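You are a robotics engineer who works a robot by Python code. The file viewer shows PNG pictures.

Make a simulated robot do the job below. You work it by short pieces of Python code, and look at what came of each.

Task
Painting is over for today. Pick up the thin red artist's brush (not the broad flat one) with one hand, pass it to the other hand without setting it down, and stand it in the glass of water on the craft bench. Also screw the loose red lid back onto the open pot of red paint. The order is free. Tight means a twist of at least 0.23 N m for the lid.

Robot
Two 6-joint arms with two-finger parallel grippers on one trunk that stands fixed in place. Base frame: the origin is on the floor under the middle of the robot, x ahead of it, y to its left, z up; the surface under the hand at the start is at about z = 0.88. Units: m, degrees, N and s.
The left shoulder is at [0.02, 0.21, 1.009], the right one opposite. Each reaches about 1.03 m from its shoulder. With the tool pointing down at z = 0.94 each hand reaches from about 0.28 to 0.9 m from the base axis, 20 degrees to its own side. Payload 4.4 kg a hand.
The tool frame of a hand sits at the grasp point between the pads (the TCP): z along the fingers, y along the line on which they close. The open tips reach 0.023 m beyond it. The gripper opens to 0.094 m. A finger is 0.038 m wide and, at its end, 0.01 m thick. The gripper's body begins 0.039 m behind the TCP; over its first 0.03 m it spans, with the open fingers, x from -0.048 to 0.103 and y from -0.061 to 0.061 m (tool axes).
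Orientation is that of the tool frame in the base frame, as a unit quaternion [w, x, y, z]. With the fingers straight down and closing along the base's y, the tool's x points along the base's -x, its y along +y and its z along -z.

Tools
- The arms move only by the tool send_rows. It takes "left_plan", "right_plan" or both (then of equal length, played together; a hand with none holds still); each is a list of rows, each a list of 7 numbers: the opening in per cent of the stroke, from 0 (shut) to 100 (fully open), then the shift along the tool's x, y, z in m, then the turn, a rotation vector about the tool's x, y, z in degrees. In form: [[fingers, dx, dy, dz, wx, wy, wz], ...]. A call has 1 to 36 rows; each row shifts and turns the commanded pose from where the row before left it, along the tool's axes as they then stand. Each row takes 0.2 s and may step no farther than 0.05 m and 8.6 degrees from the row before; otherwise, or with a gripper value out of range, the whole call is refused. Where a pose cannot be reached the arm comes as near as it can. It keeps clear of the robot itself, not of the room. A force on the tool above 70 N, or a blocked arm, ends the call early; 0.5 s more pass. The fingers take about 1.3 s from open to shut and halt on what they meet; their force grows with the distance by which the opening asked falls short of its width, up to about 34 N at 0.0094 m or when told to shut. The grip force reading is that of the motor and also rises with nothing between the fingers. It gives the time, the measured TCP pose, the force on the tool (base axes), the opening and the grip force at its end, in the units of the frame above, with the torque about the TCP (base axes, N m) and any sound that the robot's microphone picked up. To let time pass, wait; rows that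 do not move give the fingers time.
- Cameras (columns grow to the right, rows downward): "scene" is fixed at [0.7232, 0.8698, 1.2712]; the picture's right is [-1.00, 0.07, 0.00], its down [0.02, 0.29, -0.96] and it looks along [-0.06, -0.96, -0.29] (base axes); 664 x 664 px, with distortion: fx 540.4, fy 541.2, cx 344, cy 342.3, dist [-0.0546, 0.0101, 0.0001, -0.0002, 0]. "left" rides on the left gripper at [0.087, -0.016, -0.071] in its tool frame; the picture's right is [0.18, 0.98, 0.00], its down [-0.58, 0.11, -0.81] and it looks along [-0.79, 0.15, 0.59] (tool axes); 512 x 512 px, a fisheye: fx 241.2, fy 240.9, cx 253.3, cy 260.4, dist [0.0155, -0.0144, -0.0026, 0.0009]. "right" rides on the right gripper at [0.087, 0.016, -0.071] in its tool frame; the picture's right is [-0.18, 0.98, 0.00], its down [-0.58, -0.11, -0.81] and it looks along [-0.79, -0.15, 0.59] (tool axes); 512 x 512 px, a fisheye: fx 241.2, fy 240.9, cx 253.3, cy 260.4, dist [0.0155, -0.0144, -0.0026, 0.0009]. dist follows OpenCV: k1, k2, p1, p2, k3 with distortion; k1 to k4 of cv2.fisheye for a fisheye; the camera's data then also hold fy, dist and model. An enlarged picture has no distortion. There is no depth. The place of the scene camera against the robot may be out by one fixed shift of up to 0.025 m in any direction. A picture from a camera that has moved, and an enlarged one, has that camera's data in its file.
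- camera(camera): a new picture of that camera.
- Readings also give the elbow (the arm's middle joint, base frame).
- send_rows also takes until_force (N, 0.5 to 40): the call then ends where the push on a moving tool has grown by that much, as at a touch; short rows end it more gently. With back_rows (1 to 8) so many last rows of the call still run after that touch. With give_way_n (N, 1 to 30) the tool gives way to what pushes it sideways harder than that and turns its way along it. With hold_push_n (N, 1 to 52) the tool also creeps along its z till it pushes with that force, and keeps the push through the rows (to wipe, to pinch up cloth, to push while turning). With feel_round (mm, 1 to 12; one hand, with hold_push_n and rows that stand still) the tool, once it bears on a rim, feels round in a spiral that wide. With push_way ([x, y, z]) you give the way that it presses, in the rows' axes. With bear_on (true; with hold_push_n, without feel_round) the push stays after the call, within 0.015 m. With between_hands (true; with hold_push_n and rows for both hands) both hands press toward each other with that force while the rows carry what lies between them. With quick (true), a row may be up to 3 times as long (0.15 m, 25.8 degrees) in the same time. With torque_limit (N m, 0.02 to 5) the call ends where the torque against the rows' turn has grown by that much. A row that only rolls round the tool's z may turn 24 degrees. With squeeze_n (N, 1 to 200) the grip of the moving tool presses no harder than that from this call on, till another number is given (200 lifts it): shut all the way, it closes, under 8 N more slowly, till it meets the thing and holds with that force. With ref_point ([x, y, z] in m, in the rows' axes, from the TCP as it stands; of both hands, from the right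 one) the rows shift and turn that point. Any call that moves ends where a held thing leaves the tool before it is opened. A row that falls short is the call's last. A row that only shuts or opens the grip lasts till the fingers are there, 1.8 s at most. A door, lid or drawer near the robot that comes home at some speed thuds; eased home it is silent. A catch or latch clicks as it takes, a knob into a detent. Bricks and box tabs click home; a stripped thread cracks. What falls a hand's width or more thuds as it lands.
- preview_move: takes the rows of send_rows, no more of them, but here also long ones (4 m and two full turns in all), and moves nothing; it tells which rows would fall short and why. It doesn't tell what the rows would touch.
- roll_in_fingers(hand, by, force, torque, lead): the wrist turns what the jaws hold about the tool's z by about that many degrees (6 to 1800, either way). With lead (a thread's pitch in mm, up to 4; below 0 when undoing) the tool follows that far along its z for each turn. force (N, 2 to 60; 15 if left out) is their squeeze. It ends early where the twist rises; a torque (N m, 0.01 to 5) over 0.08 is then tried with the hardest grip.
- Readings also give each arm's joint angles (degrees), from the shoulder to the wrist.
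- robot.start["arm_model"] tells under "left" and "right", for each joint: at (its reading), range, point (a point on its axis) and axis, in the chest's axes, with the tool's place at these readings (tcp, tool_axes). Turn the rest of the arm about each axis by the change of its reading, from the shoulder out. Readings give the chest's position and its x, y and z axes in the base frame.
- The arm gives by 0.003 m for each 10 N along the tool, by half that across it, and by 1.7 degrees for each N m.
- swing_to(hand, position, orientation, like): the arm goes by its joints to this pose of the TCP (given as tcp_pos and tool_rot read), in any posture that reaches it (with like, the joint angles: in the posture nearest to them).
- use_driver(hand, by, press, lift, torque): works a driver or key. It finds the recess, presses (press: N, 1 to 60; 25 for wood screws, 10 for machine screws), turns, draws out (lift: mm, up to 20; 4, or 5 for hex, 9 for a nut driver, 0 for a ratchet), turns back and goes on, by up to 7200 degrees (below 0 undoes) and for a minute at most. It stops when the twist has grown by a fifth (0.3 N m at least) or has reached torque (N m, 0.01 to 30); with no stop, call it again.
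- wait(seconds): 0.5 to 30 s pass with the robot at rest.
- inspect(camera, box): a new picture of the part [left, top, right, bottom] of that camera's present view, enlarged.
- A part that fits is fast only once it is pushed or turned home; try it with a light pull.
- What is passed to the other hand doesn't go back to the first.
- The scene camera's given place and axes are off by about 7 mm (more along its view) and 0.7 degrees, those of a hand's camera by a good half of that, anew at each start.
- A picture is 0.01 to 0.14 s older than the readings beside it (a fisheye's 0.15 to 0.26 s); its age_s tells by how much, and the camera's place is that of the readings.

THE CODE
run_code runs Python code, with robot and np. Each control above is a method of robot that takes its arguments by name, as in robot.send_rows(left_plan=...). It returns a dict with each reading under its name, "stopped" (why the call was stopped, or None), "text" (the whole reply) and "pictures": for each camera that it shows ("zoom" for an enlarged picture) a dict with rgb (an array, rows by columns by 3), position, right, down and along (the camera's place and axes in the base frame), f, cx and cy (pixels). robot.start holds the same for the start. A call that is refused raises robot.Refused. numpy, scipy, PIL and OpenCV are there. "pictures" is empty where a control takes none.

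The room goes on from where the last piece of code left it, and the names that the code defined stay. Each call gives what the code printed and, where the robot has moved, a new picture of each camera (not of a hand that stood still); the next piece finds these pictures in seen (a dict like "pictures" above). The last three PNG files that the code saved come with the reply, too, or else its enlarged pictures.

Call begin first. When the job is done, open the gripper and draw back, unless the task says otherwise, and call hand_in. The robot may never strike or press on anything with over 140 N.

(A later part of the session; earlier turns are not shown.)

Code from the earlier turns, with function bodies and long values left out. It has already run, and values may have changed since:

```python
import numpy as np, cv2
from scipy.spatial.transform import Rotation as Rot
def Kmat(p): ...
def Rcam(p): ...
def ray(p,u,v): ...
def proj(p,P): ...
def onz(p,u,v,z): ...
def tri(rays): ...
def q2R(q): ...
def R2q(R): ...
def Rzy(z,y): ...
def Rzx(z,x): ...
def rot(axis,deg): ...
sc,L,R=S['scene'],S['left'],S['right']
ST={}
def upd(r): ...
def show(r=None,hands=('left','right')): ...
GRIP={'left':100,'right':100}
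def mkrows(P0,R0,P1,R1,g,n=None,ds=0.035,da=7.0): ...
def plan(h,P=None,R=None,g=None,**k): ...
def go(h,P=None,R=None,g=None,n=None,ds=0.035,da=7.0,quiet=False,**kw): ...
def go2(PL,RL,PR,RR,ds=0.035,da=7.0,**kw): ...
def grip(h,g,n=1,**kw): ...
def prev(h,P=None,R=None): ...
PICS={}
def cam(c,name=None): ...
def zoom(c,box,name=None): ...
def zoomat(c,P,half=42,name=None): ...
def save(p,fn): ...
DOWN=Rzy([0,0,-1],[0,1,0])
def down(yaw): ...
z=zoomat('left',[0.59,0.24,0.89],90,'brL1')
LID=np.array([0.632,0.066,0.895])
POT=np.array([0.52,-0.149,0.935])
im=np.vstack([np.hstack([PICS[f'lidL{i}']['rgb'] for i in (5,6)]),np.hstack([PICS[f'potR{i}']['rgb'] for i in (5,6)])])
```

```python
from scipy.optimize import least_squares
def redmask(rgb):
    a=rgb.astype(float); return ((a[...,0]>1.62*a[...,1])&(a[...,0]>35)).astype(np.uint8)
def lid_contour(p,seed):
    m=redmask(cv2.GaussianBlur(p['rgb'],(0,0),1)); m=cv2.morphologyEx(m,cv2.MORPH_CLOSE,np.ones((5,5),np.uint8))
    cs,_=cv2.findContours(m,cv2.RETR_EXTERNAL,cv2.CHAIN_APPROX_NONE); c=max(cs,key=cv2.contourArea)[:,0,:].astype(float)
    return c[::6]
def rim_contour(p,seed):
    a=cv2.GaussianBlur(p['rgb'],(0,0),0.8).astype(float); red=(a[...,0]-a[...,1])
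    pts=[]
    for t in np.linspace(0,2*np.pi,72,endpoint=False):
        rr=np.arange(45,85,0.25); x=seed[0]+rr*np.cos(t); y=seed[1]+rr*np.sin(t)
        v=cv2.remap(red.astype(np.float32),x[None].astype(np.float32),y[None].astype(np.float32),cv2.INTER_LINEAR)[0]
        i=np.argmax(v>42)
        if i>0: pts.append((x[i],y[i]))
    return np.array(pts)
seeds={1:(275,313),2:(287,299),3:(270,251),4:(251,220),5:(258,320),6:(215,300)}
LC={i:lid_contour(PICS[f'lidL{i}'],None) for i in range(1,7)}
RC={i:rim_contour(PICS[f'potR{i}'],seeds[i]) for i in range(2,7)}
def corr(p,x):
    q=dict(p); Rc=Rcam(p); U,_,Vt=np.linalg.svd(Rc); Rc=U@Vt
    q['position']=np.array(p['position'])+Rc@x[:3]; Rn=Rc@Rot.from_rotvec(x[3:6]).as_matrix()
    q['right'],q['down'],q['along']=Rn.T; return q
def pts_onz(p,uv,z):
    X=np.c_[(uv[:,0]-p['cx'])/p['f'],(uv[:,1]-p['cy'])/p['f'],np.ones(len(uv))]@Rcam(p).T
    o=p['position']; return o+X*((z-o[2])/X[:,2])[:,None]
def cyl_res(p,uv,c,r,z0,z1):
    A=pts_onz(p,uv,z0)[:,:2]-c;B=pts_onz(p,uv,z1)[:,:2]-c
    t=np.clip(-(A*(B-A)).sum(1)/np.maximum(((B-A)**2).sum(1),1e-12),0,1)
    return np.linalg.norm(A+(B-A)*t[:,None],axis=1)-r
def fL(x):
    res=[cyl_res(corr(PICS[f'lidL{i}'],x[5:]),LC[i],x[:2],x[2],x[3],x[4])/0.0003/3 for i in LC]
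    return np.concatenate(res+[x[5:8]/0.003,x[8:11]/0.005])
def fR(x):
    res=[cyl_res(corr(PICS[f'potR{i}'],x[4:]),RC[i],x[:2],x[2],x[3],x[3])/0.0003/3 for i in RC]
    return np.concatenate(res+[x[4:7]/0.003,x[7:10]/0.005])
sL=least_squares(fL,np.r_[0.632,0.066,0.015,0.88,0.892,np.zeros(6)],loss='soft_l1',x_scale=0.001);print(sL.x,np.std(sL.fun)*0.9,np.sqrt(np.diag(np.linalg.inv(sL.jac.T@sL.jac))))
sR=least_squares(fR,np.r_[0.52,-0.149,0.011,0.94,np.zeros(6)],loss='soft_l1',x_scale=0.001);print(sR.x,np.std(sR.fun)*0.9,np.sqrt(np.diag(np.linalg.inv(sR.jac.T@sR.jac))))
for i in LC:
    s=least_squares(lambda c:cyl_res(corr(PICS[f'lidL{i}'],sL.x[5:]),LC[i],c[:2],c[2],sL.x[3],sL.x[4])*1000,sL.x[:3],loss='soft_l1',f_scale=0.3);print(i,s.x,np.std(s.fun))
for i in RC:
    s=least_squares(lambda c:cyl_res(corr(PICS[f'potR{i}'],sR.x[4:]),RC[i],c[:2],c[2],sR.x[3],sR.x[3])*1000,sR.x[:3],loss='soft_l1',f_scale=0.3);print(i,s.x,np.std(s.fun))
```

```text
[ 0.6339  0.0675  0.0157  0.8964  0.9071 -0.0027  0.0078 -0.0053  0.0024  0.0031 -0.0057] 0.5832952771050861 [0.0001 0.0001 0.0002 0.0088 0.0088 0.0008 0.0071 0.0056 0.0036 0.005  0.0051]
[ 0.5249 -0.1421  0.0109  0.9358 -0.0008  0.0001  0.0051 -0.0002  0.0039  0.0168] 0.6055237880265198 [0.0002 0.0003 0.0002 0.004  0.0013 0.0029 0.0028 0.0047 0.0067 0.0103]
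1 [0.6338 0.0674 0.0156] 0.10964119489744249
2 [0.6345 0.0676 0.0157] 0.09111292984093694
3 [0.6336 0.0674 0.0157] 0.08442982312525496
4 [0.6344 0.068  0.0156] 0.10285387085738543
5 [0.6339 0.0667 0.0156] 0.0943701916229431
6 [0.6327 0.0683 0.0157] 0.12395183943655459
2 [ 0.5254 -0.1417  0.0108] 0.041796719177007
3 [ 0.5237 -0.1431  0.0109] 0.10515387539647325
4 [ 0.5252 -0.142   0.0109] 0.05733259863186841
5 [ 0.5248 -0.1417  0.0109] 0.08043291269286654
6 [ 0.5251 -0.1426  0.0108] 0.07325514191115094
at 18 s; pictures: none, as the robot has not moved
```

```python
for nm,uv in [('potR2',[(0,38),(160,3)]),('potR3',[(137,10),(20,490)]),('potR6',[(425,5),(280,500)]),('potR5',[(360,0),(511,215)])]:
    print(nm,[onz(PICS[nm],u,v,0.885) for u,v in uv])
print('glass',tri([ray(sc,138,400),ray(PICS['lidL1_full'],170,283)]))
# track the commanded pose from now on
src3=r'''
CMD={}
def rebase(h): CMD[h]=dict(P=ST[h]['P'].copy(),R=ST[h]['R'].copy())
def plan(h,P=None,R=None,g=None,**k):
    s=CMD[h]
    if P is None:P=s['P']
    if R is None:R=s['R']
    if g is None:g=GRIP[h]
    return mkrows(s['P'],s['R'],P,R,g,**k)
def adv(h,rows):
    for w in rows:
        CMD[h]['P']=CMD[h]['P']+CMD[h]['R']@np.array(w[1:4]); CMD[h]['R']=CMD[h]['R']@Rot.from_rotvec(np.radians(w[4:7])).as_matrix()
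def send(quiet=False,**kw):
    r=upd(robot.send_rows(**kw)); hs=[h for h in('left','right') if h+'_plan' in kw]
    for h in hs:
        GRIP[h]=kw[h+'_plan'][-1][0]
        adv(h,kw[h+'_plan'])
        if r['stopped'] or 'hold_push_n' in kw or 'give_way_n' in kw or np.linalg.norm(CMD[h]['P']-ST[h]['P'])>0.008:
            print('rebase',h,'cmd was',CMD[h]['P']); rebase(h)
    if not quiet or r['stopped']: show(r,hs)
    return r
def go(h,P=None,R=None,g=None,n=None,ds=0.035,da=7.0,quiet=False,**kw):
    rows=plan(h,P,R,g,n=n,ds=ds,da=da)
    for i in range(0,len(rows),36):
        r=send(quiet=quiet,**{h+'_plan':rows[i:i+36]},**kw)
        if r['stopped']: break
    return r
def go2(PL,RL,PR,RR,ds=0.035,da=7.0,quiet=False,**kw):
    n=max(len(plan('left',PL,RL,ds=ds,da=da)),len(plan('right',PR,RR,ds=ds,da=da)))
    a=plan('left',PL,RL,n=n);b=plan('right',PR,RR,n=n)
    for i in range(0,n,36):
        r=send(quiet=quiet,left_plan=a[i:i+36],right_plan=b[i:i+36],**kw)
        if r['stopped']: break
    return r
def fine(h,P,R=None,tol=0.0006,it=3):
    # nudge until the reading agrees
    P=np.array(P,float)
    for i in range(it):
        e=P-ST[h]['P']; Re=np.eye(3) if R is None else R@ST[h]['R'].T
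        ang=np.degrees(Rot.from_matrix(Re).magnitude())
        if np.linalg.norm(e)<tol and ang<0.35: break
        go(h,CMD[h]['P']+e,Re@CMD[h]['R'],quiet=True)
    show(None,(h,))
def wait(s=0.5,hands=('left','right')):
    r=upd(robot.wait(seconds=s)); show(None,hands); return r
'''
open('helpers3.py','w').write(src3); exec(src3)
rebase('left');rebase('right')
go2([0.634,0.0675,1.0],down(0),[0.46,-0.22,1.08],down(0))
```

```text
potR2 [array([ 0.4877, -0.1903,  0.885 ]), array([ 0.4882, -0.1591,  0.885 ])]
potR3 [array([ 0.4894, -0.1256,  0.885 ]), array([ 0.4858, -0.2331,  0.885 ])]
potR6 [array([ 0.494 , -0.1793,  0.885 ]), array([ 0.4997, -0.0678,  0.885 ])]
potR5 [array([ 0.4912, -0.1518,  0.885 ]), array([ 0.494 , -0.1029,  0.885 ])]
glass (array([ 1.0194, -0.003 ,  0.9094]), [0.0014006951081858338, 0.0014006951081860324])
t 21.6 stopped: None
  > left joints allow a turn about the tool's z of: [210.0, -130.0]
  > right joints allow a turn about the tool's z of: [130.0, -200.0]
left P [0.636  0.0687 1.0009] z [ 0.004 -0.002 -1.   ] y [ 0.     1.    -0.002] w 0.0939 g 0.1 F [0.4, -0.5, -0.3] M [-0.02, 0.01, -0.02] q [-23.0, 40.4, 0.0, 95.7, -23.0, 54.0, 38.3]
right P [ 0.4612 -0.2199  1.0815] z [ 0.004 -0.002 -1.   ] y [ 0.     1.    -0.002] w 0.0941 g 0.1 F [0.3, 0.3, -0.6] M [0.03, 0.0, 0.0] q [-18.1, 11.2, 0.0, 124.0, -24.1, 53.8, 34.0]
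at 22 s; pictures: scene, right, left
```

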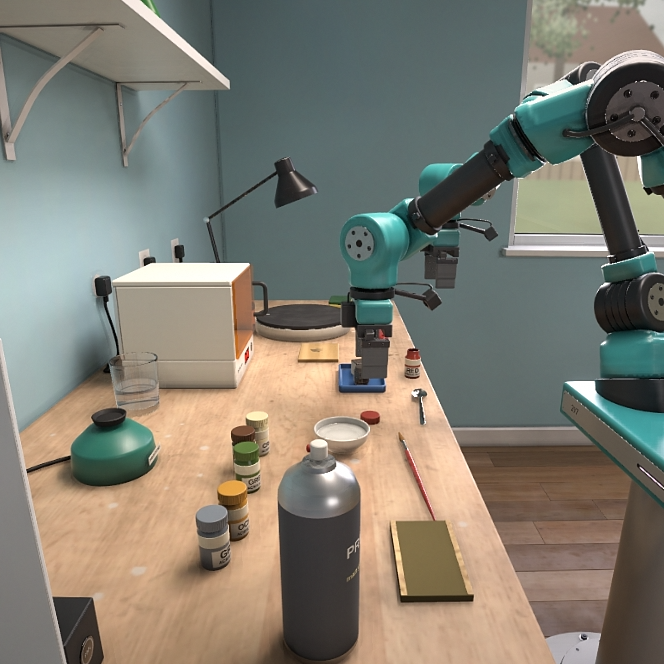

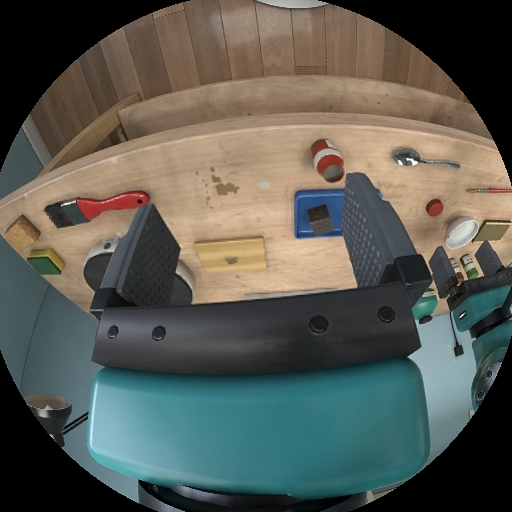

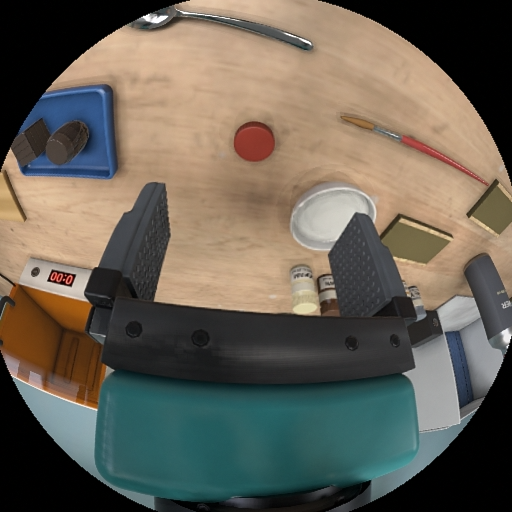

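```python
go('left',[0.634,0.0675,0.935],DOWN,g=56,ds=0.02)
fine('left',[0.634,0.0675,0.935],DOWN)
z=zoomat('left',[0.634,0.0675,0.89],85,'lidL7')
s=least_squares(lambda c:cyl_res(PICS['lidL7'],lid_contour(PICS['lidL7'],None),c[:2],c[2],0.887,0.8977)*1000,sL.x[:3],loss='soft_l1',f_scale=0.3);print(s.x,np.std(s.fun))
s=least_squares(lambda c:cyl_res(corr(PICS['lidL7'],sL.x[5:]),lid_contour(PICS['lidL7'],None),c[:2],c[2],sL.x[3],sL.x[4])*1000,sL.x[:3],loss='soft_l1',f_scale=0.3);print(s.x,np.std(s.fun))
```

```text
t 22.8 stopped: None
  > left joints allow a turn about the tool's z of: [210.0, -130.0]
left P [0.6363 0.0671 0.9357] z [ 0.004 -0.002 -1.   ] y [ 0.     1.    -0.002] w 0.053 g 0.1 F [-0.3, -0.2, 0.1] M [-0.02, 0.03, 0.0] q [-21.1, 44.5, 0.0, 99.4, -26.2, 46.4, 41.0]
left P [0.6335 0.0682 0.9347] z [-0.004 -0.002 -1.   ] y [-0.002  1.    -0.002] w 0.053 g 0.0 F [-0.5, -0.1, -0.3] M [0.02, 0.03, 0.01] q [-21.0, 44.5, 0.0, 99.2, -25.8, 46.9, 40.6]
[0.6328 0.0703 0.0156] 0.11306228322733244
[0.6331 0.0679 0.0156] 0.11165047204537701
at 25 s; pictures: scene, left, 056_zoom.png
```

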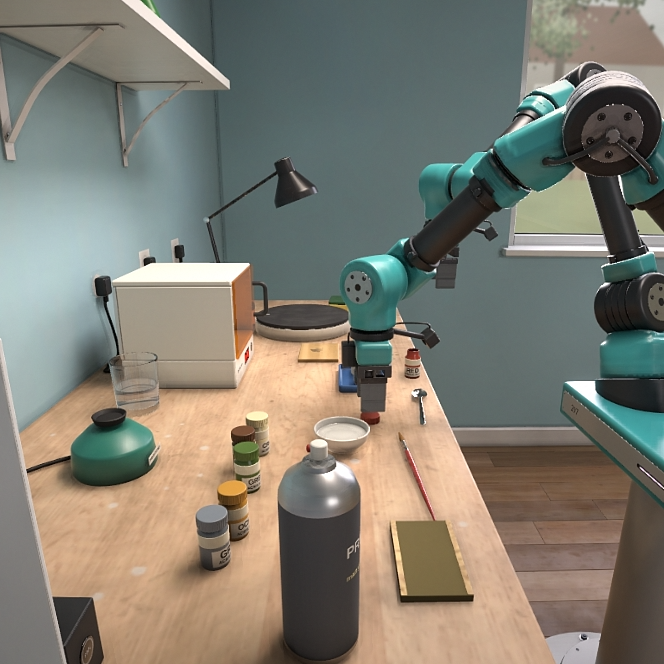

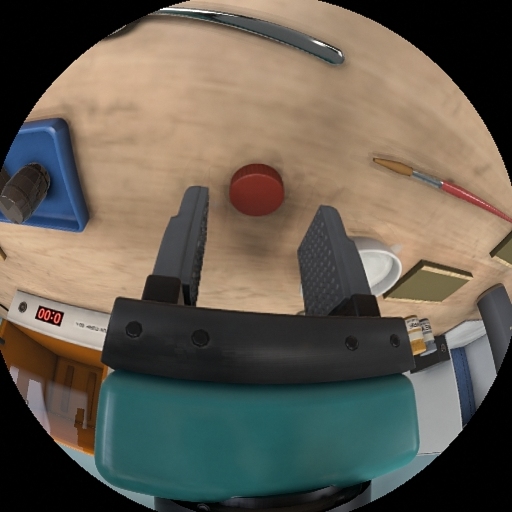

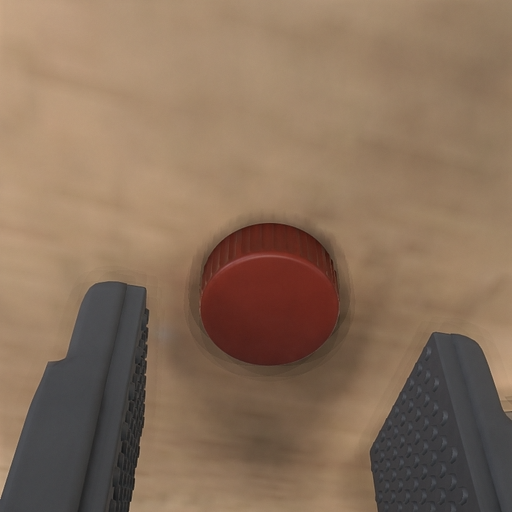

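```python
r=go('left',CMD['left']['P']+[0,0,-0.018],ds=0.01)
r=go('left',CMD['left']['P']+[0,0,-0.02],ds=0.002,until_force=2.5)
wait(0.6,('left',))
```

```text
t 25.4 stopped: None
  > left joints allow a turn about the tool's z of: [210.0, -130.0]
left P [0.635  0.0687 0.9194] z [-0.004 -0.002 -1.   ] y [-0.     1.    -0.002] w 0.053 g 0.1 F [-0.1, -0.4, -0.2] M [-0.01, 0.0, 0.03] q [-20.5, 45.7, 0.0, 99.9, -26.8, 45.1, 41.4]
rebase left cmd was [0.632  0.0676 0.8964]
t 27.8 stopped: stopped in row 10 (left hand): the force on the tool changed by as much as was asked; the commanded pose now lies on the row's line, as far along as the tool got
  > left joints allow a turn about the tool's z of: [210.0, -130.0]
  > stopped in row 10 (left hand): the force on the tool changed by as much as was asked; the commanded pose now lies on the row's line, as far along as the tool got
left P [0.6348 0.0669 0.9036] z [-0.004 -0.    -1.   ] y [-0.002  1.     0.   ] w 0.0526 g 0.1 F [-0.3, -0.5, 1.0] M [0.04, 0.01, 0.05] q [-20.0, 46.8, 0.0, 100.5, -27.8, 43.4, 42.3]
left P [0.6349 0.0669 0.9036] z [-0.004 -0.    -1.   ] y [-0.002  1.     0.   ] w 0.0528 g 0.0 F [0.3, 0.1, 0.2] M [0.01, 0.01, 0.01] q [-20.0, 46.8, 0.0, 100.5, -27.7, 43.5, 42.3]
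at 28 s; pictures: scene, left
```

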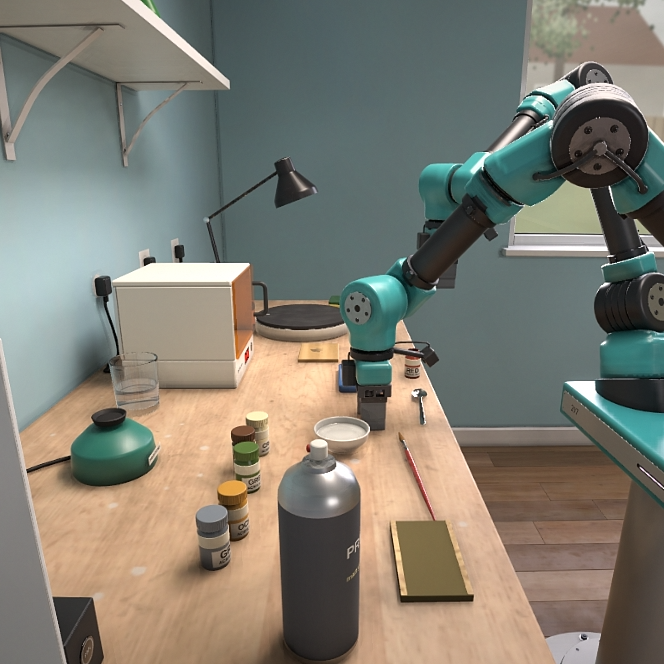

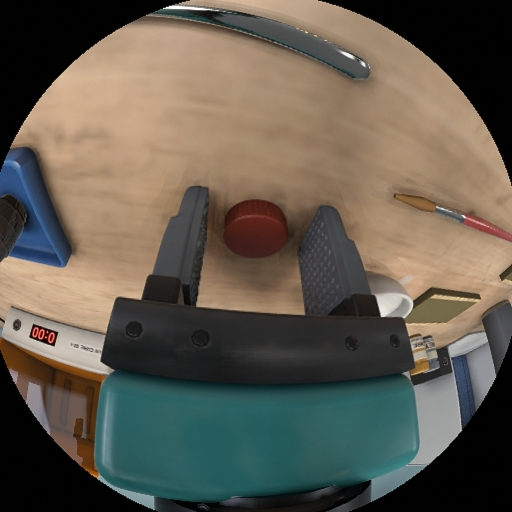

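```python
ZT=0.8803
z=zoomat('left',[0.634,0.0675,0.89],85,'lidL8')
for i in (7,8): LC[i]=lid_contour(PICS[f'lidL{i}'],None)
def fL(x):
    res=[cyl_res(corr(PICS[f'lidL{i}'],x[4:]),LC[i],x[:2],x[2],ZT,x[3])/0.0003/3 for i in LC]
    return np.concatenate(res+[x[4:7]/0.004,x[7:10]/0.007])
sL=least_squares(fL,np.r_[0.634,0.067,0.0156,0.891,np.zeros(6)],loss='soft_l1',x_scale=0.001);print(sL.x,np.std(sL.fun)*0.9)
XL=sL.x[4:]
for i in LC:
    s=least_squares(lambda c:cyl_res(corr(PICS[f'lidL{i}'],XL),LC[i],c[:2],c[2],ZT,sL.x[3])*1000,sL.x[:3],loss='soft_l1',f_scale=0.3);print(i,s.x,np.std(s.fun))
p=corr(PICS['lidL8'],XL); s_=ST['left']
im=PICS['lidL8']['rgb'].copy()
for sx in(-1,1):
    for sy in (-1,1):
        u,v=proj(p,s_['P']+s_['R']@[sx*0.019,sy*s_['w']/2,0.023])[0]; cv2.circle(im,(int(u),int(v)),3,(0,255,0),-1)
        u,v=proj(PICS['lidL8'],s_['P']+s_['R']@[sx*0.019,sy*s_['w']/2,0.023])[0]; cv2.circle(im,(int(u),int(v)),3,(0,0,255),-1)
save(im,'m.png')
```

```text
[ 0.6339  0.0675  0.0158  0.891  -0.0037 -0.0042  0.0026  0.0026  0.0081 -0.0053] 0.5387707048421035
1 [0.6337 0.0675 0.0157] 0.10965843536415698
2 [0.6345 0.0675 0.0158] 0.09003248236999885
3 [0.6337 0.0674 0.0158] 0.0854119507050931
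4 [0.6343 0.068  0.0158] 0.10704793450105925
5 [0.6342 0.0666 0.0158] 0.09448978345756569
6 [0.6326 0.0682 0.0159] 0.12047409023765834
7 [0.6337 0.0677 0.0159] 0.11072284076049485
8 [0.634  0.0675 0.0158] 0.19016759693625893
at 28 s; pictures: m.png
```

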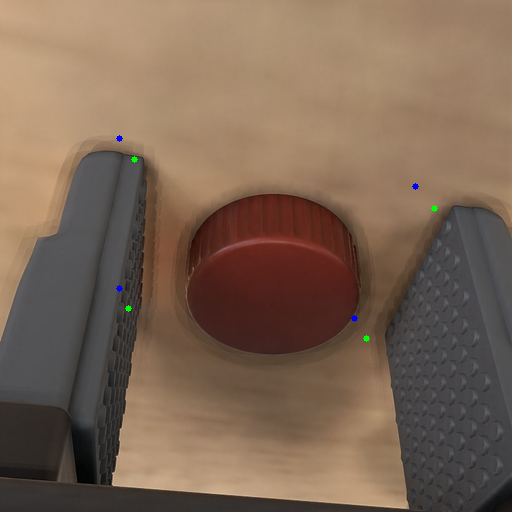

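```python
def virt(p,P,f=1500,size=512,up=None):
    # reproject picture p into a virtual pinhole camera that looks at P
    o=np.array(p['position']); a=np.array(P)-o; a/=np.linalg.norm(a)
    dn=np.array(p['down']) if up is None else -np.array(up,float); dn=dn-a*(dn@a); dn/=np.linalg.norm(dn); rt=np.cross(dn,a)
    q=dict(position=o,right=rt,down=dn,along=a,f=f,cx=size/2,cy=size/2)
    u,v=np.meshgrid(np.arange(size),np.arange(size)); X=np.c_[(u.ravel()-size/2)/f,(v.ravel()-size/2)/f,np.ones(size*size)]@Rcam(q).T+o
    uv=proj(p,X).astype(np.float32); q['rgb']=cv2.remap(p['rgb'],uv[:,0].reshape(size,size),uv[:,1].reshape(size,size),cv2.INTER_CUBIC); return q
ims=[]
for nm,w in [('lidL2_full',0.0939),('lidL7_full',0.053),('lidL8_full',0.0528)]:
    p0=PICS[nm]; p=corr(p0,XL); q=virt(p,p0['tcp']+p0['Rt']@[0,0,0.023],f=500); im=q['rgb'].copy()
    for sx in(-1,1):
        for sy in (-1,1):
            u,v=proj(q,p0['tcp']+p0['Rt']@[sx*0.019,sy*w/2,0.023])[0]; cv2.circle(im,(int(u),int(v)),2,(0,255,0),-1)
    ims.append(im)
save(np.hstack(ims),'m.png')
for nm in ['lidL1','lidL2','lidL3','lidL4','lidL5','lidL6','lidL7','lidL8']:
    p0=PICS[nm+'_full']; print(p0['Rt'].T@(p0['position']-p0['tcp']), p0['Rt'].T@p0['along'],p0['Rt'].T@p0['right'])
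```

```text
[ 0.0879 -0.0139 -0.0721] [-0.7911  0.1502  0.593 ] [ 0.1861  0.9825 -0.0006]
[ 0.0869 -0.0137 -0.0713] [-0.7932  0.147   0.591 ] [0.1824 0.9833 0.0003]
[ 0.0881 -0.017  -0.0716] [-0.7931  0.1486  0.5907] [0.1845 0.9828 0.0005]
[ 0.0879 -0.0173 -0.0701] [-0.7929  0.1477  0.591 ] [0.1833 0.9831 0.0003]
[ 0.0868 -0.0144 -0.0719] [-0.7913  0.1486  0.5932] [0.1854 0.9827 0.001 ]
[ 0.0845 -0.0161 -0.0733] [-0.7927  0.1479  0.5913] [0.1842 0.983  0.001 ]
[ 0.0862 -0.0156 -0.0724] [-0.7942  0.1462  0.5899] [0.1817 0.9834 0.0008]
[ 0.0877 -0.0138 -0.071 ] [-0.7927  0.1479  0.5915] [0.1851 0.9827 0.0023]
at 28 s; pictures: m.png
```

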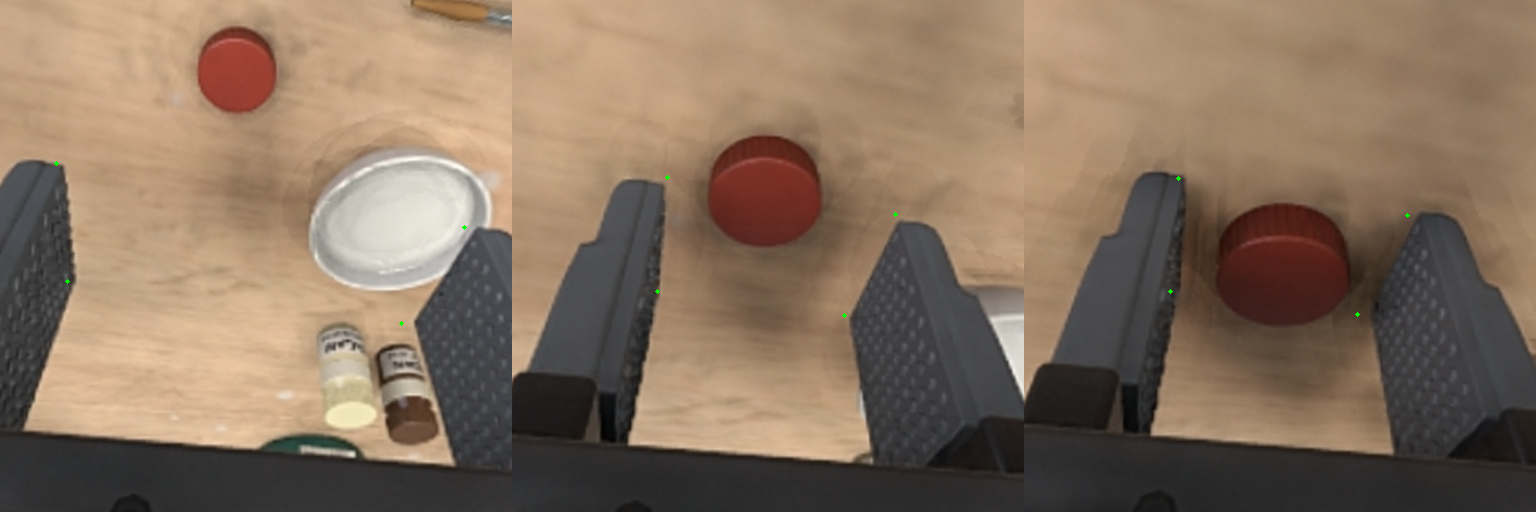

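```python
MOUNT={'left':np.array([0.087,-0.016,-0.071]),'right':np.array([0.087,0.016,-0.071])}
RM={}
for h,pre,idx in(('left','lidL',range(1,9)),('right','potR',range(1,7))):
    RM[h]=Rot.from_matrix([PICS[f'{pre}{i}_full']['Rt'].T@Rcam(PICS[f'{pre}{i}_full']) for i in idx]).mean().as_matrix()
    print(np.array([PICS[f'{pre}{i}_full']['Rt'].T@(PICS[f'{pre}{i}_full']['position']-PICS[f'{pre}{i}_full']['tcp']) for i in idx]).mean(0))
def toolpose(p):
    h=p['cam']; U,_,Vt=np.linalg.svd(Rcam(p)); R_=U@Vt@RM[h].T; return np.array(p['position'])-R_@MOUNT[h],R_
def pose(h,pr=True):
    P,R_=toolpose(cam(h))
    if pr: print(h,'cam-pose',P,'z',R_[:,2],'y',R_[:,1])
    return P,R_
def fine(h,P,R=None,tol=0.0006,it=3):
    P=np.array(P,float)
    for i in range(it):
        P0,R0=pose(h,False); e=P-P0; Re=np.eye(3) if R is None else R@R0.T
        ang=np.degrees(Rot.from_matrix(Re).magnitude())
        if np.linalg.norm(e)<tol and ang<0.35: break
        go(h,CMD[h]['P']+e,Re@CMD[h]['R'],quiet=True)
    return pose(h)
pose('left')
go('left',CMD['left']['P']+[0,0,0.002])
fine('left',[0.6339,0.0675,0.9048],DOWN)
z=zoomat('left',[0.634,0.0675,0.89],85,'lidL9')
```

```text
[ 0.087  -0.0152 -0.0717]
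[ 0.0869  0.0159 -0.0696]
left cam-pose [0.6342 0.0691 0.9036] z [-0.0038 -0.0016 -1.    ] y [-0.0031  1.     -0.0016]
t 28.9 stopped: None
  > left joints allow a turn about the tool's z of: [210.0, -130.0]
left P [0.6335 0.067  0.905 ] z [-0.004 -0.002 -1.   ] y [-0.002  1.    -0.002] w 0.0528 g 0.1 F [-0.8, 0.1, 0.6] M [0.0, 0.02, 0.01] q [-20.1, 46.6, 0.0, 100.5, -27.6, 43.7, 42.1]
left cam-pose [0.6341 0.0665 0.9036] z [ 0.0011  0.     -1.    ] y [-0.0007  1.      0.    ]
at 31 s; pictures: scene, 074_zoom.png
```

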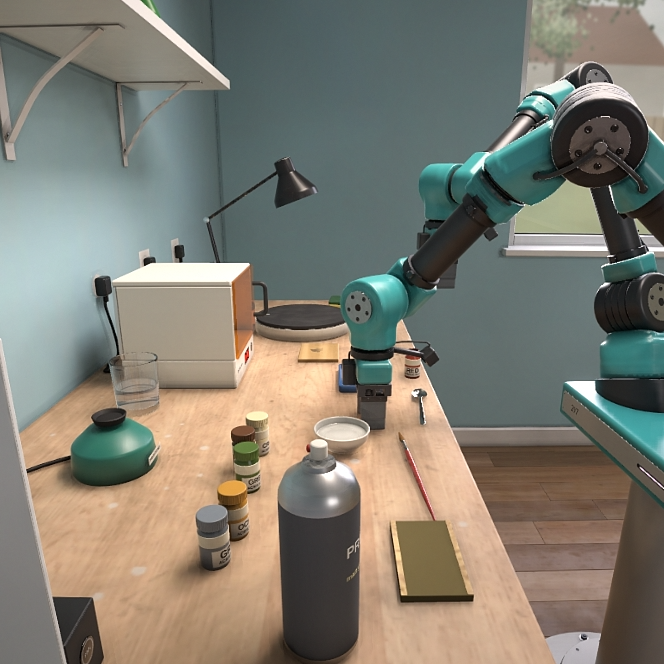

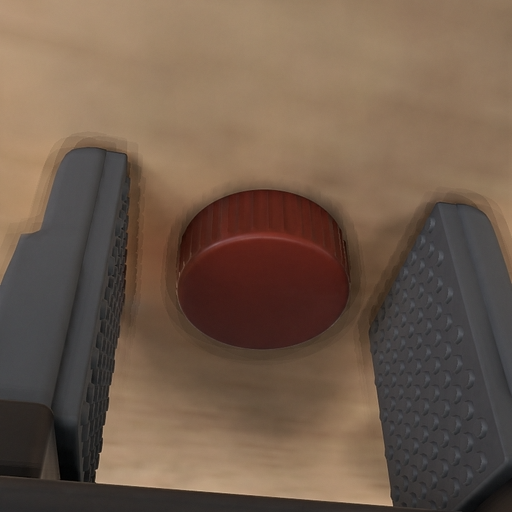

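```python
go('left',CMD['left']['P']+[0,0.0005,0.0015],quiet=True); pose('left')
send(left_plan=[[0,0,0,0,0,0,0]],squeeze_n=15)
pose('left')
wait(0.5,('left',))
go('left',CMD['left']['P']+[0,0,0.02],ds=0.005)
go('left',CMD['left']['P']+[0,0,0.08],ds=0.02)
P0,R0=pose('left')
z=zoomat('left',P0+R0@[0,0,0.018],85,'lidL10')
z=zoomat('scene',P0,55)
```

```text
left cam-pose [0.6341 0.0683 0.906 ] z [ 0.0028  0.0003 -1.    ] y [-0.0002  1.      0.0003]
t 33.0 stopped: None
  > left joints allow a turn about the tool's z of: [210.0, -130.0]
left P [0.6346 0.0667 0.9056] z [-0.004  0.002 -1.   ] y [0.006 1.    0.002] w 0.0314 g 13.0 F [0.3, 1.1, -0.5] M [-0.01, 0.01, 0.07] q [-20.2, 46.8, 0.0, 100.1, -27.4, 44.0, 41.6]
left cam-pose [0.6344 0.067  0.906 ] z [-0.0046 -0.0004 -1.    ] y [ 0.0057  1.     -0.0004]
left P [0.6346 0.0667 0.9056] z [-0.004  0.002 -1.   ] y [0.006 1.    0.002] w 0.0314 g 12.8 F [-0.6, -0.9, -1.2] M [0.01, 0.0, -0.01] q [-20.2, 46.8, 0.0, 100.1, -27.4, 44.0, 41.6]
t 34.9 stopped: None
  > left joints allow a turn about the tool's z of: [210.0, -130.0]
left P [0.6343 0.0663 0.9252] z [-0.004  0.002 -1.   ] y [0.006 1.    0.002] w 0.0314 g 12.6 F [0.6, 0.7, -0.1] M [-0.06, 0.02, -0.02] q [-20.9, 45.3, 0.0, 99.5, -26.2, 46.0, 40.8]
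t 36.1 stopped: None
  > left joints allow a turn about the tool's z of: [210.0, -130.0]
left P [0.6335 0.0662 1.0063] z [-0.004  0.002 -1.   ] y [0.006 1.    0.002] w 0.0314 g 12.5 F [0.2, -0.7, 0.1] M [-0.02, 0.01, 0.01] q [-23.3, 40.1, 0.0, 95.4, -22.4, 55.2, 37.7]
left cam-pose [0.6324 0.0678 1.0058] z [-0.0052 -0.0003 -1.    ] y [ 0.0068  1.     -0.0003]
at 36 s; pictures: scene, left, 085_zoom.png, 087_zoom.png
```

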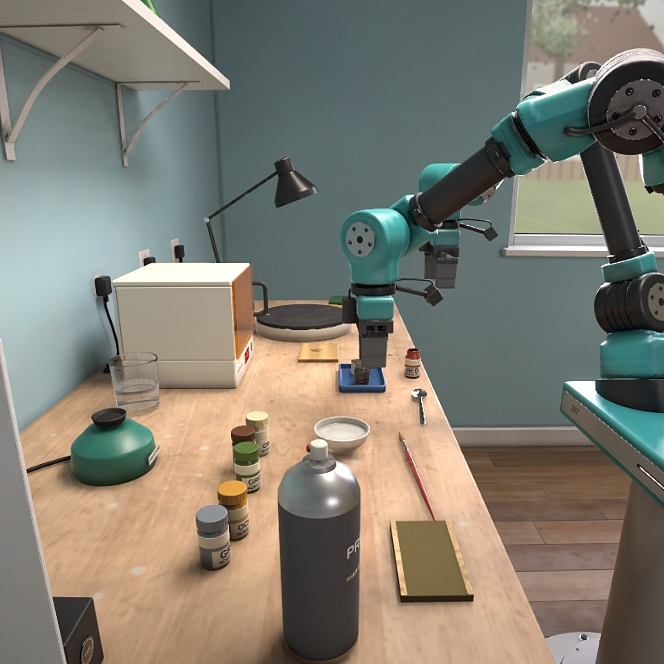

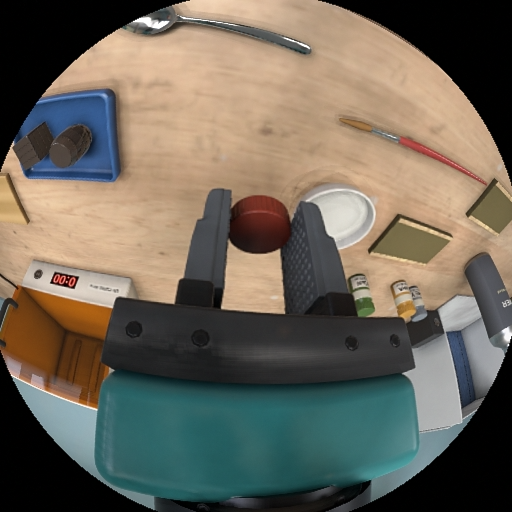

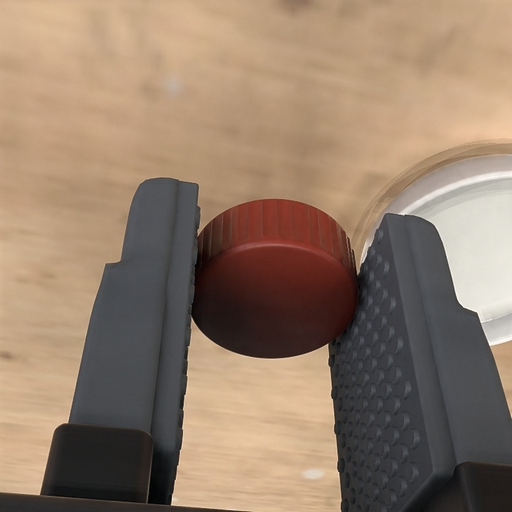

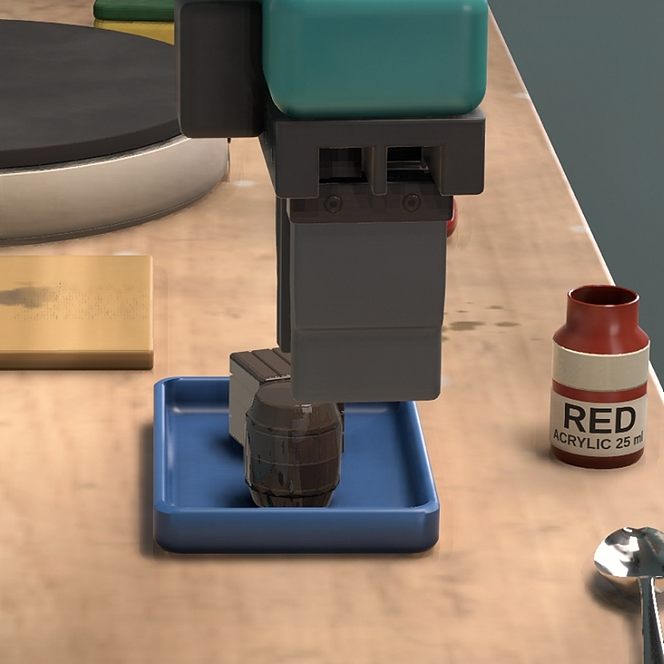

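```python
RH=Rzy([1,0,0],[0,1,0]); print(RH)
rows=mkrows(CMD['right']['P'],CMD['right']['R'],[0.50,-0.142,1.08],RH,100)+mkrows([0.50,-0.142,1.08],RH,[0.513,-0.142,0.903],RH,100)
print(len(rows)); print(robot.preview_move(right_plan=rows)['text'])
# right camera refit with known pot height
z=zoomat('right',POT,45,'potR7')
```

```text
[[ 0.  0.  1.]
 [ 0.  1.  0.]
 [-1.  0.  0.]]
19
right hand would fall short: row 8, 9, 10, 11, 12, 13, 14, 15, 16, 17, 18, 19 (row 8: joint 3 at its end (1 is at the shoulder); short by 0.006 m and 7.0 degrees; another posture of the arm reaches the last pose)
at 36 s; pictures: scene, 091_zoom.png
```

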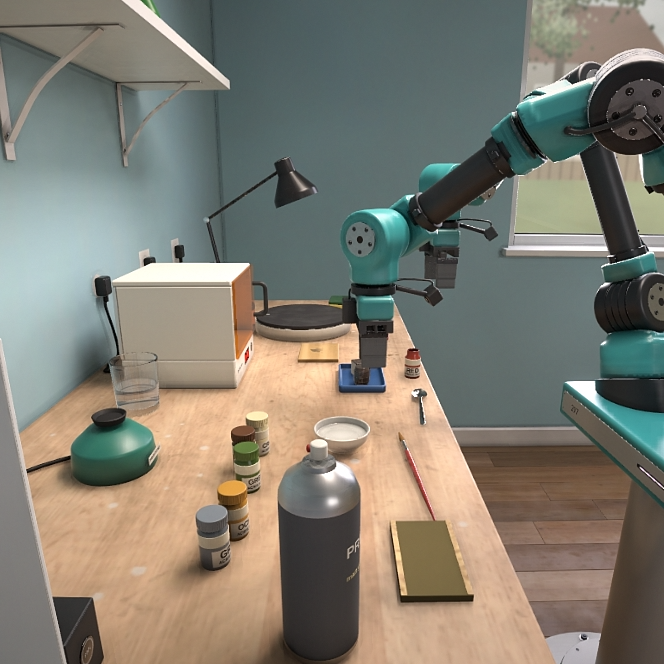

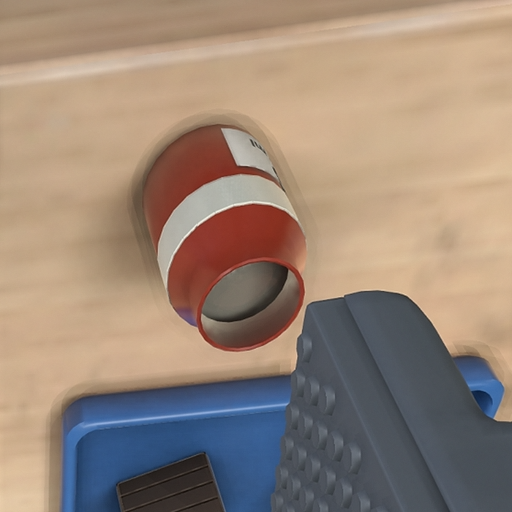

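```python
src4=r'''
AM=robot.start['arm_model']; CH=np.array(robot.start['chest position'])
JI=[0,1,3,4,5,6]
def fk(h,q,pts=False):
    m=AM[h]; R_=np.eye(3); t=np.zeros(3); out=[]
    for j in range(7):
        a=np.array(m['axis'][j],float); p=np.array(m['point'][j],float)
        out.append(R_@p+t+CH)
        if np.linalg.norm(a)<0.5: continue
        Rj=Rot.from_rotvec(a/np.linalg.norm(a)*np.radians(q[j]-m['at'][j])).as_matrix()
        t=R_@(p-Rj@p)+t; R_=R_@Rj
    T=np.array(m['tool_axes'],float).T; U,_,Vt=np.linalg.svd(T); T=U@Vt
    P=R_@np.array(m['tcp'])+t+CH
    return (P,R_@T,out) if pts else (P,R_@T)
def ik(h,P,R,q0):
    rg=np.array(AM[h]['range'],float)[JI]
    def f(x):
        q=np.zeros(7);q[JI]=x;p,r=fk(h,q); return np.r_[(p-P)*1000,np.degrees(Rot.from_matrix(r@R.T).as_rotvec())*3]
    x0=np.clip(np.array(q0,float)[JI],rg[:,0]+0.01,rg[:,1]-0.01)
    s=least_squares(f,x0,bounds=(rg[:,0],rg[:,1]),max_nfev=60); q=np.zeros(7);q[JI]=s.x
    return q,float(np.linalg.norm(s.fun))
def ikall(h,P,R,n=25):
    rg=np.array(AM[h]['range'],float); rs=np.random.RandomState(0); sols=[]
    for i in range(n):
        q,e=ik(h,np.array(P,float),R,rg[:,0]+rs.rand(7)*(rg[:,1]-rg[:,0]))
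        if e<1 and not any(np.abs(q-s).max()<2 for s in sols): sols.append(q)
    return sols
'''
open('helpers4.py','w').write(src4); exec(src4)
print(fk('right',ST['right']['q']),ST['right']['P'])
for P_ in ([0.513,-0.142,0.903],[0.513,-0.142,1.0],[0.53,-0.142,1.05]):
  for R_ in (RH,RH@rot([0,0,1],180)):
    for q in ikall('right',P_,R_): print(P_,R_[:,0],q.round(0),fk('right',q,True)[2][3])
```

```text
(array([ 0.4608, -0.2186,  1.082 ]), array([[-1.    , -0.0026,  0.0034],
       [-0.0026,  1.    , -0.003 ],
       [-0.0033, -0.003 , -1.    ]])) [ 0.4612 -0.2197  1.0815]
[0.513, -0.142, 0.903] [ 0.  0. -1.] [ -17.   55.    0.  143.   18. -107.  -15.] [ 0.4086 -0.178   1.2712]
[0.513, -0.142, 0.903] [0. 0. 1.] [ -17.   55.    0.  143.   18. -107.  165.] [ 0.4086 -0.178   1.2712]
[0.513, -0.142, 1.0] [ 0.  0. -1.] [-22.  39.   0. 145.  22. -93. -19.] [ 0.3206 -0.2088  1.3701]
[0.513, -0.142, 1.0] [0. 0. 1.] [-22.  39.   0. 145.  22. -93. 161.] [ 0.3206 -0.2088  1.3701]
[0.53, -0.142, 1.05] [ 0.  0. -1.] [-24.  31.   0. 142.  24. -83. -23.] [ 0.2712 -0.2352  1.4052]
[0.53, -0.142, 1.05] [0. 0. 1.] [-24.  31.   0. 142.  24. -83. 157.] [ 0.2712 -0.2352  1.4052]
at 36 s; pictures: none, as the robot has not moved
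```

```python
def segs(h,q):
    P,R_,o=fk(h,q,True); fa=(o[5]-o[4]);fa/=np.linalg.norm(fa)
    return dict(upper=(o[1],o[3]),fore=(o[4]-fa*0.12,o[5]),hand=(o[5],P-R_[:,2]*0.04),cam=(P+R_@MOUNT[h],P+R_@MOUNT[h]+1e-6),fing=(P-R_[:,2]*0.04,P+R_[:,2]*0.02))
def sd(a,b):
    t=np.linspace(0,1,30)[:,None]; A=a[0]+(a[1]-a[0])*t;B=b[0]+(b[1]-b[0])*t
    return np.linalg.norm(A[:,None]-B[None],axis=2).min()
def clear(qL,qR,th=0.2):
    A=segs('left',qL);B=segs('right',qR)
    return {a+'-'+b:round(sd(A[a],B[b]),3) for a in A for b in B if sd(A[a],B[b])<th}
qR,_=ik('right',np.array([0.513,-0.142,0.903]),RH,[-17,55,0,143,18,-107,-15])
for yaw in (90,0,-90,-180):
    qL,e=ik('left',np.array([0.525,-0.142,0.953]),down(yaw),np.array(ST['left']['q'])+[0,0,0,0,0,0,yaw]); print(yaw,qL.round(0),e,clear(qL,qR))
print(segs('left',qL));print(segs('right',qR))
print('air')
for Pp,az in (([0.56,-0.05,1.0],60),([0.55,-0.08,0.99],70),([0.55,-0.08,0.99],45)):
    Rr=rot([0,0,1],az)@RH; Pp=np.array(Pp)
    qR2,e=ik('right',Pp-Rr[:,2]*0.012,Rr,qR); qL,e2=ik('left',Pp+[0,0,0.05],down(0),ST['left']['q']); print(qR2.round(0),e,qL.round(0),clear(qL,qR2))
```

```text
90 [-42.  49.   0. 101. -20.  46. 149.] 1.2093729885099978e-11 {'fore-upper': np.float64(0.115), 'fore-fore': np.float64(0.052), 'hand-upper': np.float64(0.186), 'hand-fore': np.float64(0.117), 'hand-hand': np.float64(0.104), 'hand-cam': np.float64(0.196), 'hand-fing': np.float64(0.09), 'cam-fore': np.float64(0.186), 'cam-hand': np.float64(0.164), 'cam-fing': np.float64(0.149), 'fing-fore': np.float64(0.156), 'fing-hand': np.float64(0.06), 'fing-cam': np.float64(0.144), 'fing-fing': np.float64(0.03)}
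0 [-42.  49.   0. 101. -20.  46.  59.] 4.562719013417901e-12 {'fore-upper': np.float64(0.116), 'fore-fore': np.float64(0.052), 'hand-upper': np.float64(0.186), 'hand-fore': np.float64(0.117), 'hand-hand': np.float64(0.104), 'hand-cam': np.float64(0.196), 'hand-fing': np.float64(0.09), 'cam-fore': np.float64(0.066), 'cam-hand': np.float64(0.122), 'cam-fing': np.float64(0.127), 'fing-fore': np.float64(0.156), 'fing-hand': np.float64(0.06), 'fing-cam': np.float64(0.144), 'fing-fing': np.float64(0.03)}
-90 [-42.  49.   0. 101. -20.  46. -31.] 6.462621191857939e-12 {'fore-upper': np.float64(0.115), 'fore-fore': np.float64(0.052), 'hand-upper': np.float64(0.186), 'hand-fore': np.float64(0.117), 'hand-hand': np.float64(0.104), 'hand-cam': np.float64(0.196), 'hand-fing': np.float64(0.09), 'cam-fore': np.float64(0.155), 'cam-hand': np.float64(0.153), 'cam-fing': np.float64(0.149), 'fing-fore': np.float64(0.156), 'fing-hand': np.float64(0.06), 'fing-cam': np.float64(0.144), 'fing-fing': np.float64(0.03)}
-180 [ -42.   49.    0.  101.  -20.   46. -121.] 1.0448121779172873e-11 {'fore-upper': np.float64(0.115), 'fore-fore': np.float64(0.052), 'hand-upper': np.float64(0.186), 'hand-fore': np.float64(0.117), 'hand-hand': np.float64(0.104), 'hand-cam': np.float64(0.196), 'hand-fing': np.float64(0.09), 'cam-hand': np.float64(0.185), 'cam-fing': np.float64(0.145), 'fing-fore': np.float64(0.156), 'fing-hand': np.float64(0.06), 'fing-cam': np.float64(0.144), 'fing-fing': np.float64(0.03)}
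{'upper': (array([0.0202, 0.2104, 1.0094]), array([0.2994, 0.0655, 1.3579])), 'fore': (array([0.2987, 0.0317, 1.3836]), array([ 0.5249, -0.142 ,  1.1301])), 'hand': (array([ 0.5249, -0.142 ,  1.1301]), array([ 0.525, -0.142,  0.993])), 'cam': (array([ 0.612, -0.126,  1.024]), array([ 0.612, -0.126,  1.024])), 'fing': (array([ 0.525, -0.142,  0.993]), array([ 0.525, -0.142,  0.933]))}
{'upper': (array([ 0.0202, -0.2088,  1.0094]), array([ 0.4086, -0.178 ,  1.2712])), 'fore': (array([ 0.445 , -0.1308,  1.2685]), array([ 0.336, -0.142,  0.903])), 'hand': (array([ 0.336, -0.142,  0.903]), array([ 0.473, -0.142,  0.903])), 'cam': (array([ 0.442, -0.126,  0.816]), array([ 0.442, -0.126,  0.816])), 'fing': (array([ 0.473, -0.142,  0.903]), array([ 0.533, -0.142,  0.903]))}
air
[ -4.  36.   0. 138. -56. -70.  -6.] 1.645629549050041e-13 [-37.  38.   0.  98. -19.  57.  49.] {'hand-hand': np.float64(0.104), 'hand-cam': np.float64(0.196), 'hand-fing': np.float64(0.09), 'cam-fore': np.float64(0.174), 'cam-hand': np.float64(0.138), 'cam-fing': np.float64(0.139), 'fing-fore': np.float64(0.191), 'fing-hand': np.float64(0.06), 'fing-cam': np.float64(0.144), 'fing-fing': np.float64(0.03)}
[  4.  36.   0. 136. -76. -69.   1.] 1.7906563546111856e-13 [-39.  40.   0.  98. -19.  56.  52.] {'hand-hand': np.float64(0.104), 'hand-cam': np.float64(0.196), 'hand-fing': np.float64(0.09), 'cam-fore': np.float64(0.186), 'cam-hand': np.float64(0.143), 'cam-fing': np.float64(0.143), 'fing-fore': np.float64(0.191), 'fing-hand': np.float64(0.06), 'fing-cam': np.float64(0.144), 'fing-fing': np.float64(0.03)}
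[ -7.  36.   0. 144. -37. -76. -14.] 1.2766473786832676e-12 [-39.  40.   0.  98. -19.  56.  52.] {'hand-hand': np.float64(0.104), 'hand-cam': np.float64(0.196), 'hand-fing': np.float64(0.09), 'cam-fore': np.float64(0.149), 'cam-hand': np.float64(0.131), 'cam-fing': np.float64(0.133), 'fing-fore': np.float64(0.191), 'fing-hand': np.float64(0.06), 'fing-cam': np.float64(0.144), 'fing-fing': np.float64(0.03)}
at 36 s; pictures: none, as the robot has not moved
```

```python
go('left',[0.60,0.16,1.08],DOWN)
Pg=np.array([0.52,-0.142,1.04])
qg,e=ik('right',Pg,RH,[-22,39,0,145,22,-93,-19]); print(qg,e)
q0=np.array(ST['right']['q'])
for t in np.linspace(0,1,9):
    q=q0+(qg-q0)*t; P_,R_=fk('right',q); print(P_,R_[:,2].round(2),P_+R_@MOUNT['right'],clear(ST['left']['q'],q,0.22))
```

```text
t 37.4 stopped: None
  > left joints allow a turn about the tool's z of: [200.0, -140.0]
left P [0.5991 0.1588 1.0821] z [ 0.     0.004 -1.   ] y [0.004 1.    0.004] w 0.0314 g 13.4 F [-0.5, 0.6, -0.5] M [-0.01, 0.0, 0.02] q [-19.4, 28.2, 0.0, 99.8, -22.0, 60.8, 31.4]
[-24.0058  32.1365   0.     143.3594  24.0784 -85.8847 -21.9016] 2.8220786458598754e-13
[ 0.4608 -0.2186  1.082 ] [ 0. -0. -1.] [ 0.3735 -0.2027  1.1527] {}
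[ 0.48   -0.1688  1.0526] [ 0.14  0.2  -0.97] [ 0.3829 -0.1733  1.111 ] {}
[ 0.498  -0.1276  1.0338] [ 0.29  0.36 -0.89] [ 0.3929 -0.1441  1.0731] {}
[ 0.5147 -0.0986  1.0233] [ 0.45  0.45 -0.77] [ 0.4042 -0.1181  1.04  ] {}
[ 0.5292 -0.0836  1.0188] [ 0.61  0.48 -0.63] [ 0.417  -0.0986  1.0117] {}
[ 0.5393 -0.083   1.0186] [ 0.76  0.43 -0.48] [ 0.4302 -0.0885  0.9884] {}
[ 0.5427 -0.0949  1.0219] [ 0.89  0.33 -0.33] [ 0.4418 -0.0897  0.9702] {}
[ 0.5367 -0.1161  1.0287] [ 0.97  0.17 -0.17] [ 0.4491 -0.1027  0.958 ] {}
[ 0.52  -0.142  1.04 ] [1. 0. 0.] [ 0.449 -0.126  0.953] {}
at 37 s; pictures: scene, left
```

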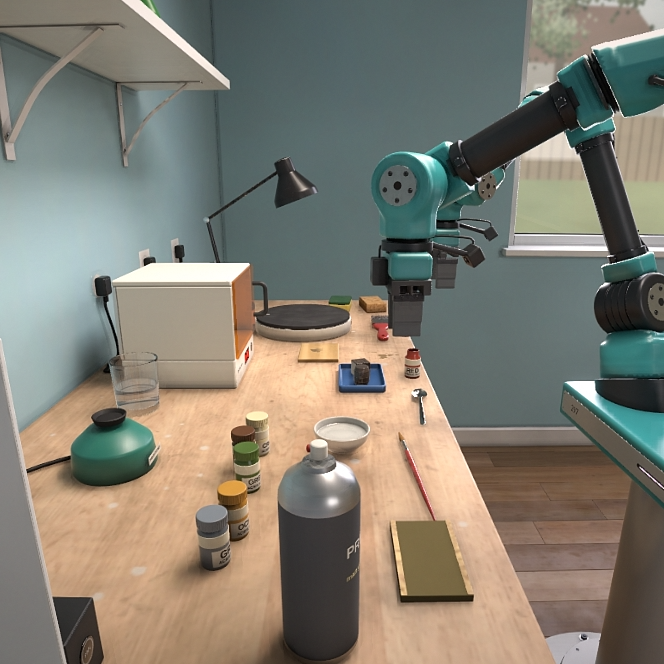

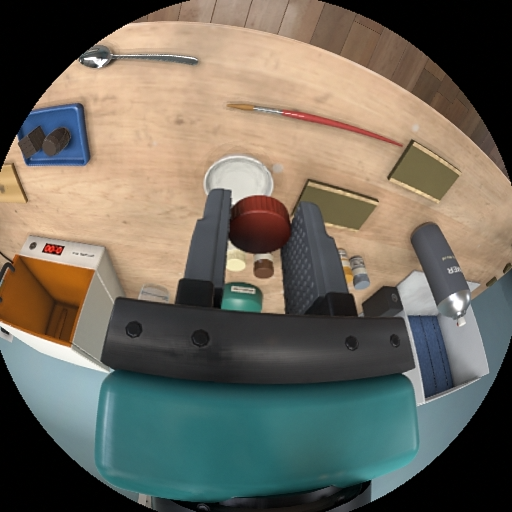

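```python
def swing(h,P,R,like):
    r=upd(robot.swing_to(hand=h,position=[float(x) for x in P],orientation=R2q(R),like=[float(x) for x in like]))
    if r['stopped']: rebase(h)
    else: CMD[h]=dict(P=np.array(P,float),R=R.copy())
    show(r,(h,)); return r
swing('right',[0.52,-0.142,1.06],RH,qg)
pose('right')
prev('right',[0.513,-0.142,0.904],RH)
```

```text
t 41.8 stopped: None
right P [ 0.5202 -0.1415  1.0591] z [ 1.     0.001 -0.003] y [-0.001  1.     0.004] w 0.0941 g 0.0 F [0.7, 0.3, 1.2] M [0.0, -0.01, 0.03] q [-25.2, 28.7, 0.0, 142.7, 25.3, -82.0, -23.5]
right cam-pose [ 0.5196 -0.1405  1.0586] z [ 1.      0.0031 -0.0024] y [-0.0031  1.      0.0045]
every row is in reach
at 42 s; pictures: scene, right
```

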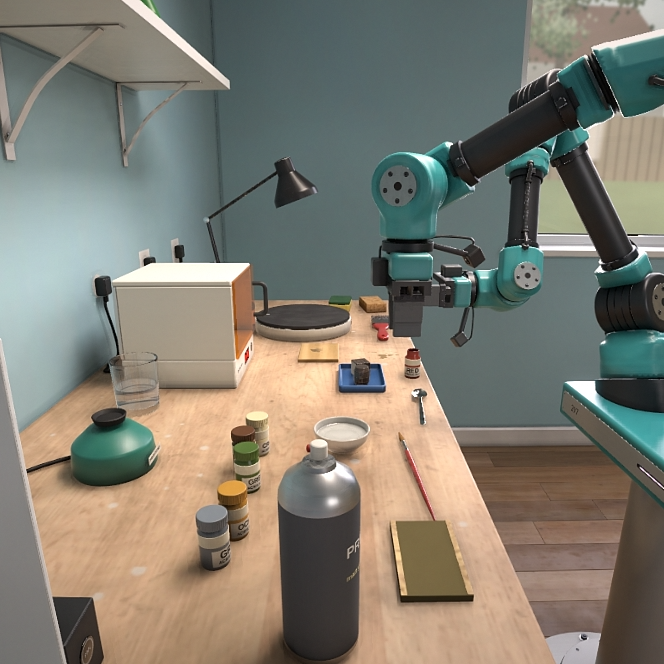

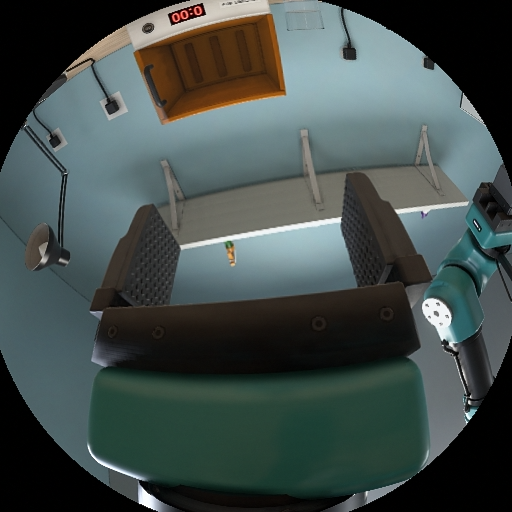

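```python
go('left',[0.66,0.10,1.12],down(-110))
go('right',[0.513,-0.142,0.965],RH,g=70,ds=0.015)
pose('right')
z=zoomat('scene',[0.50,-0.142,0.92],70,'sc1')
z=zoomat('left',[0.51,-0.142,0.92],60,'potL1')
```

```text
t 45.4 stopped: None
  > left joints allow a turn about the tool's z of: [90.0, -250.0]
left P [0.6574 0.0998 1.1188] z [ 0.004  0.001 -1.   ] y [ 0.939 -0.344  0.004] w 0.0314 g 12.9 F [1.1, 0.6, -1.0] M [-0.02, 0.03, 0.0] q [-23.3, 36.1, 0.0, 82.5, -19.7, 70.5, -78.7]
t 47.3 stopped: None
  > right joints allow a turn about the tool's z of: [180.0, -150.0]
right P [ 0.5132 -0.1431  0.9665] z [ 1.     0.001 -0.003] y [-0.001  1.     0.004] w 0.0659 g 0.0 F [-0.4, -0.3, 0.5] M [-0.03, 0.02, -0.01] q [-20.6, 44.5, 0.0, 144.9, 20.8, -98.5, -16.5]
right cam-pose [ 0.5111 -0.1428  0.9635] z [ 1.      0.0011 -0.0037] y [-0.0011  1.      0.0057]
at 47 s; pictures: scene, right, left, 103_zoom.png, 105_zoom.png
```

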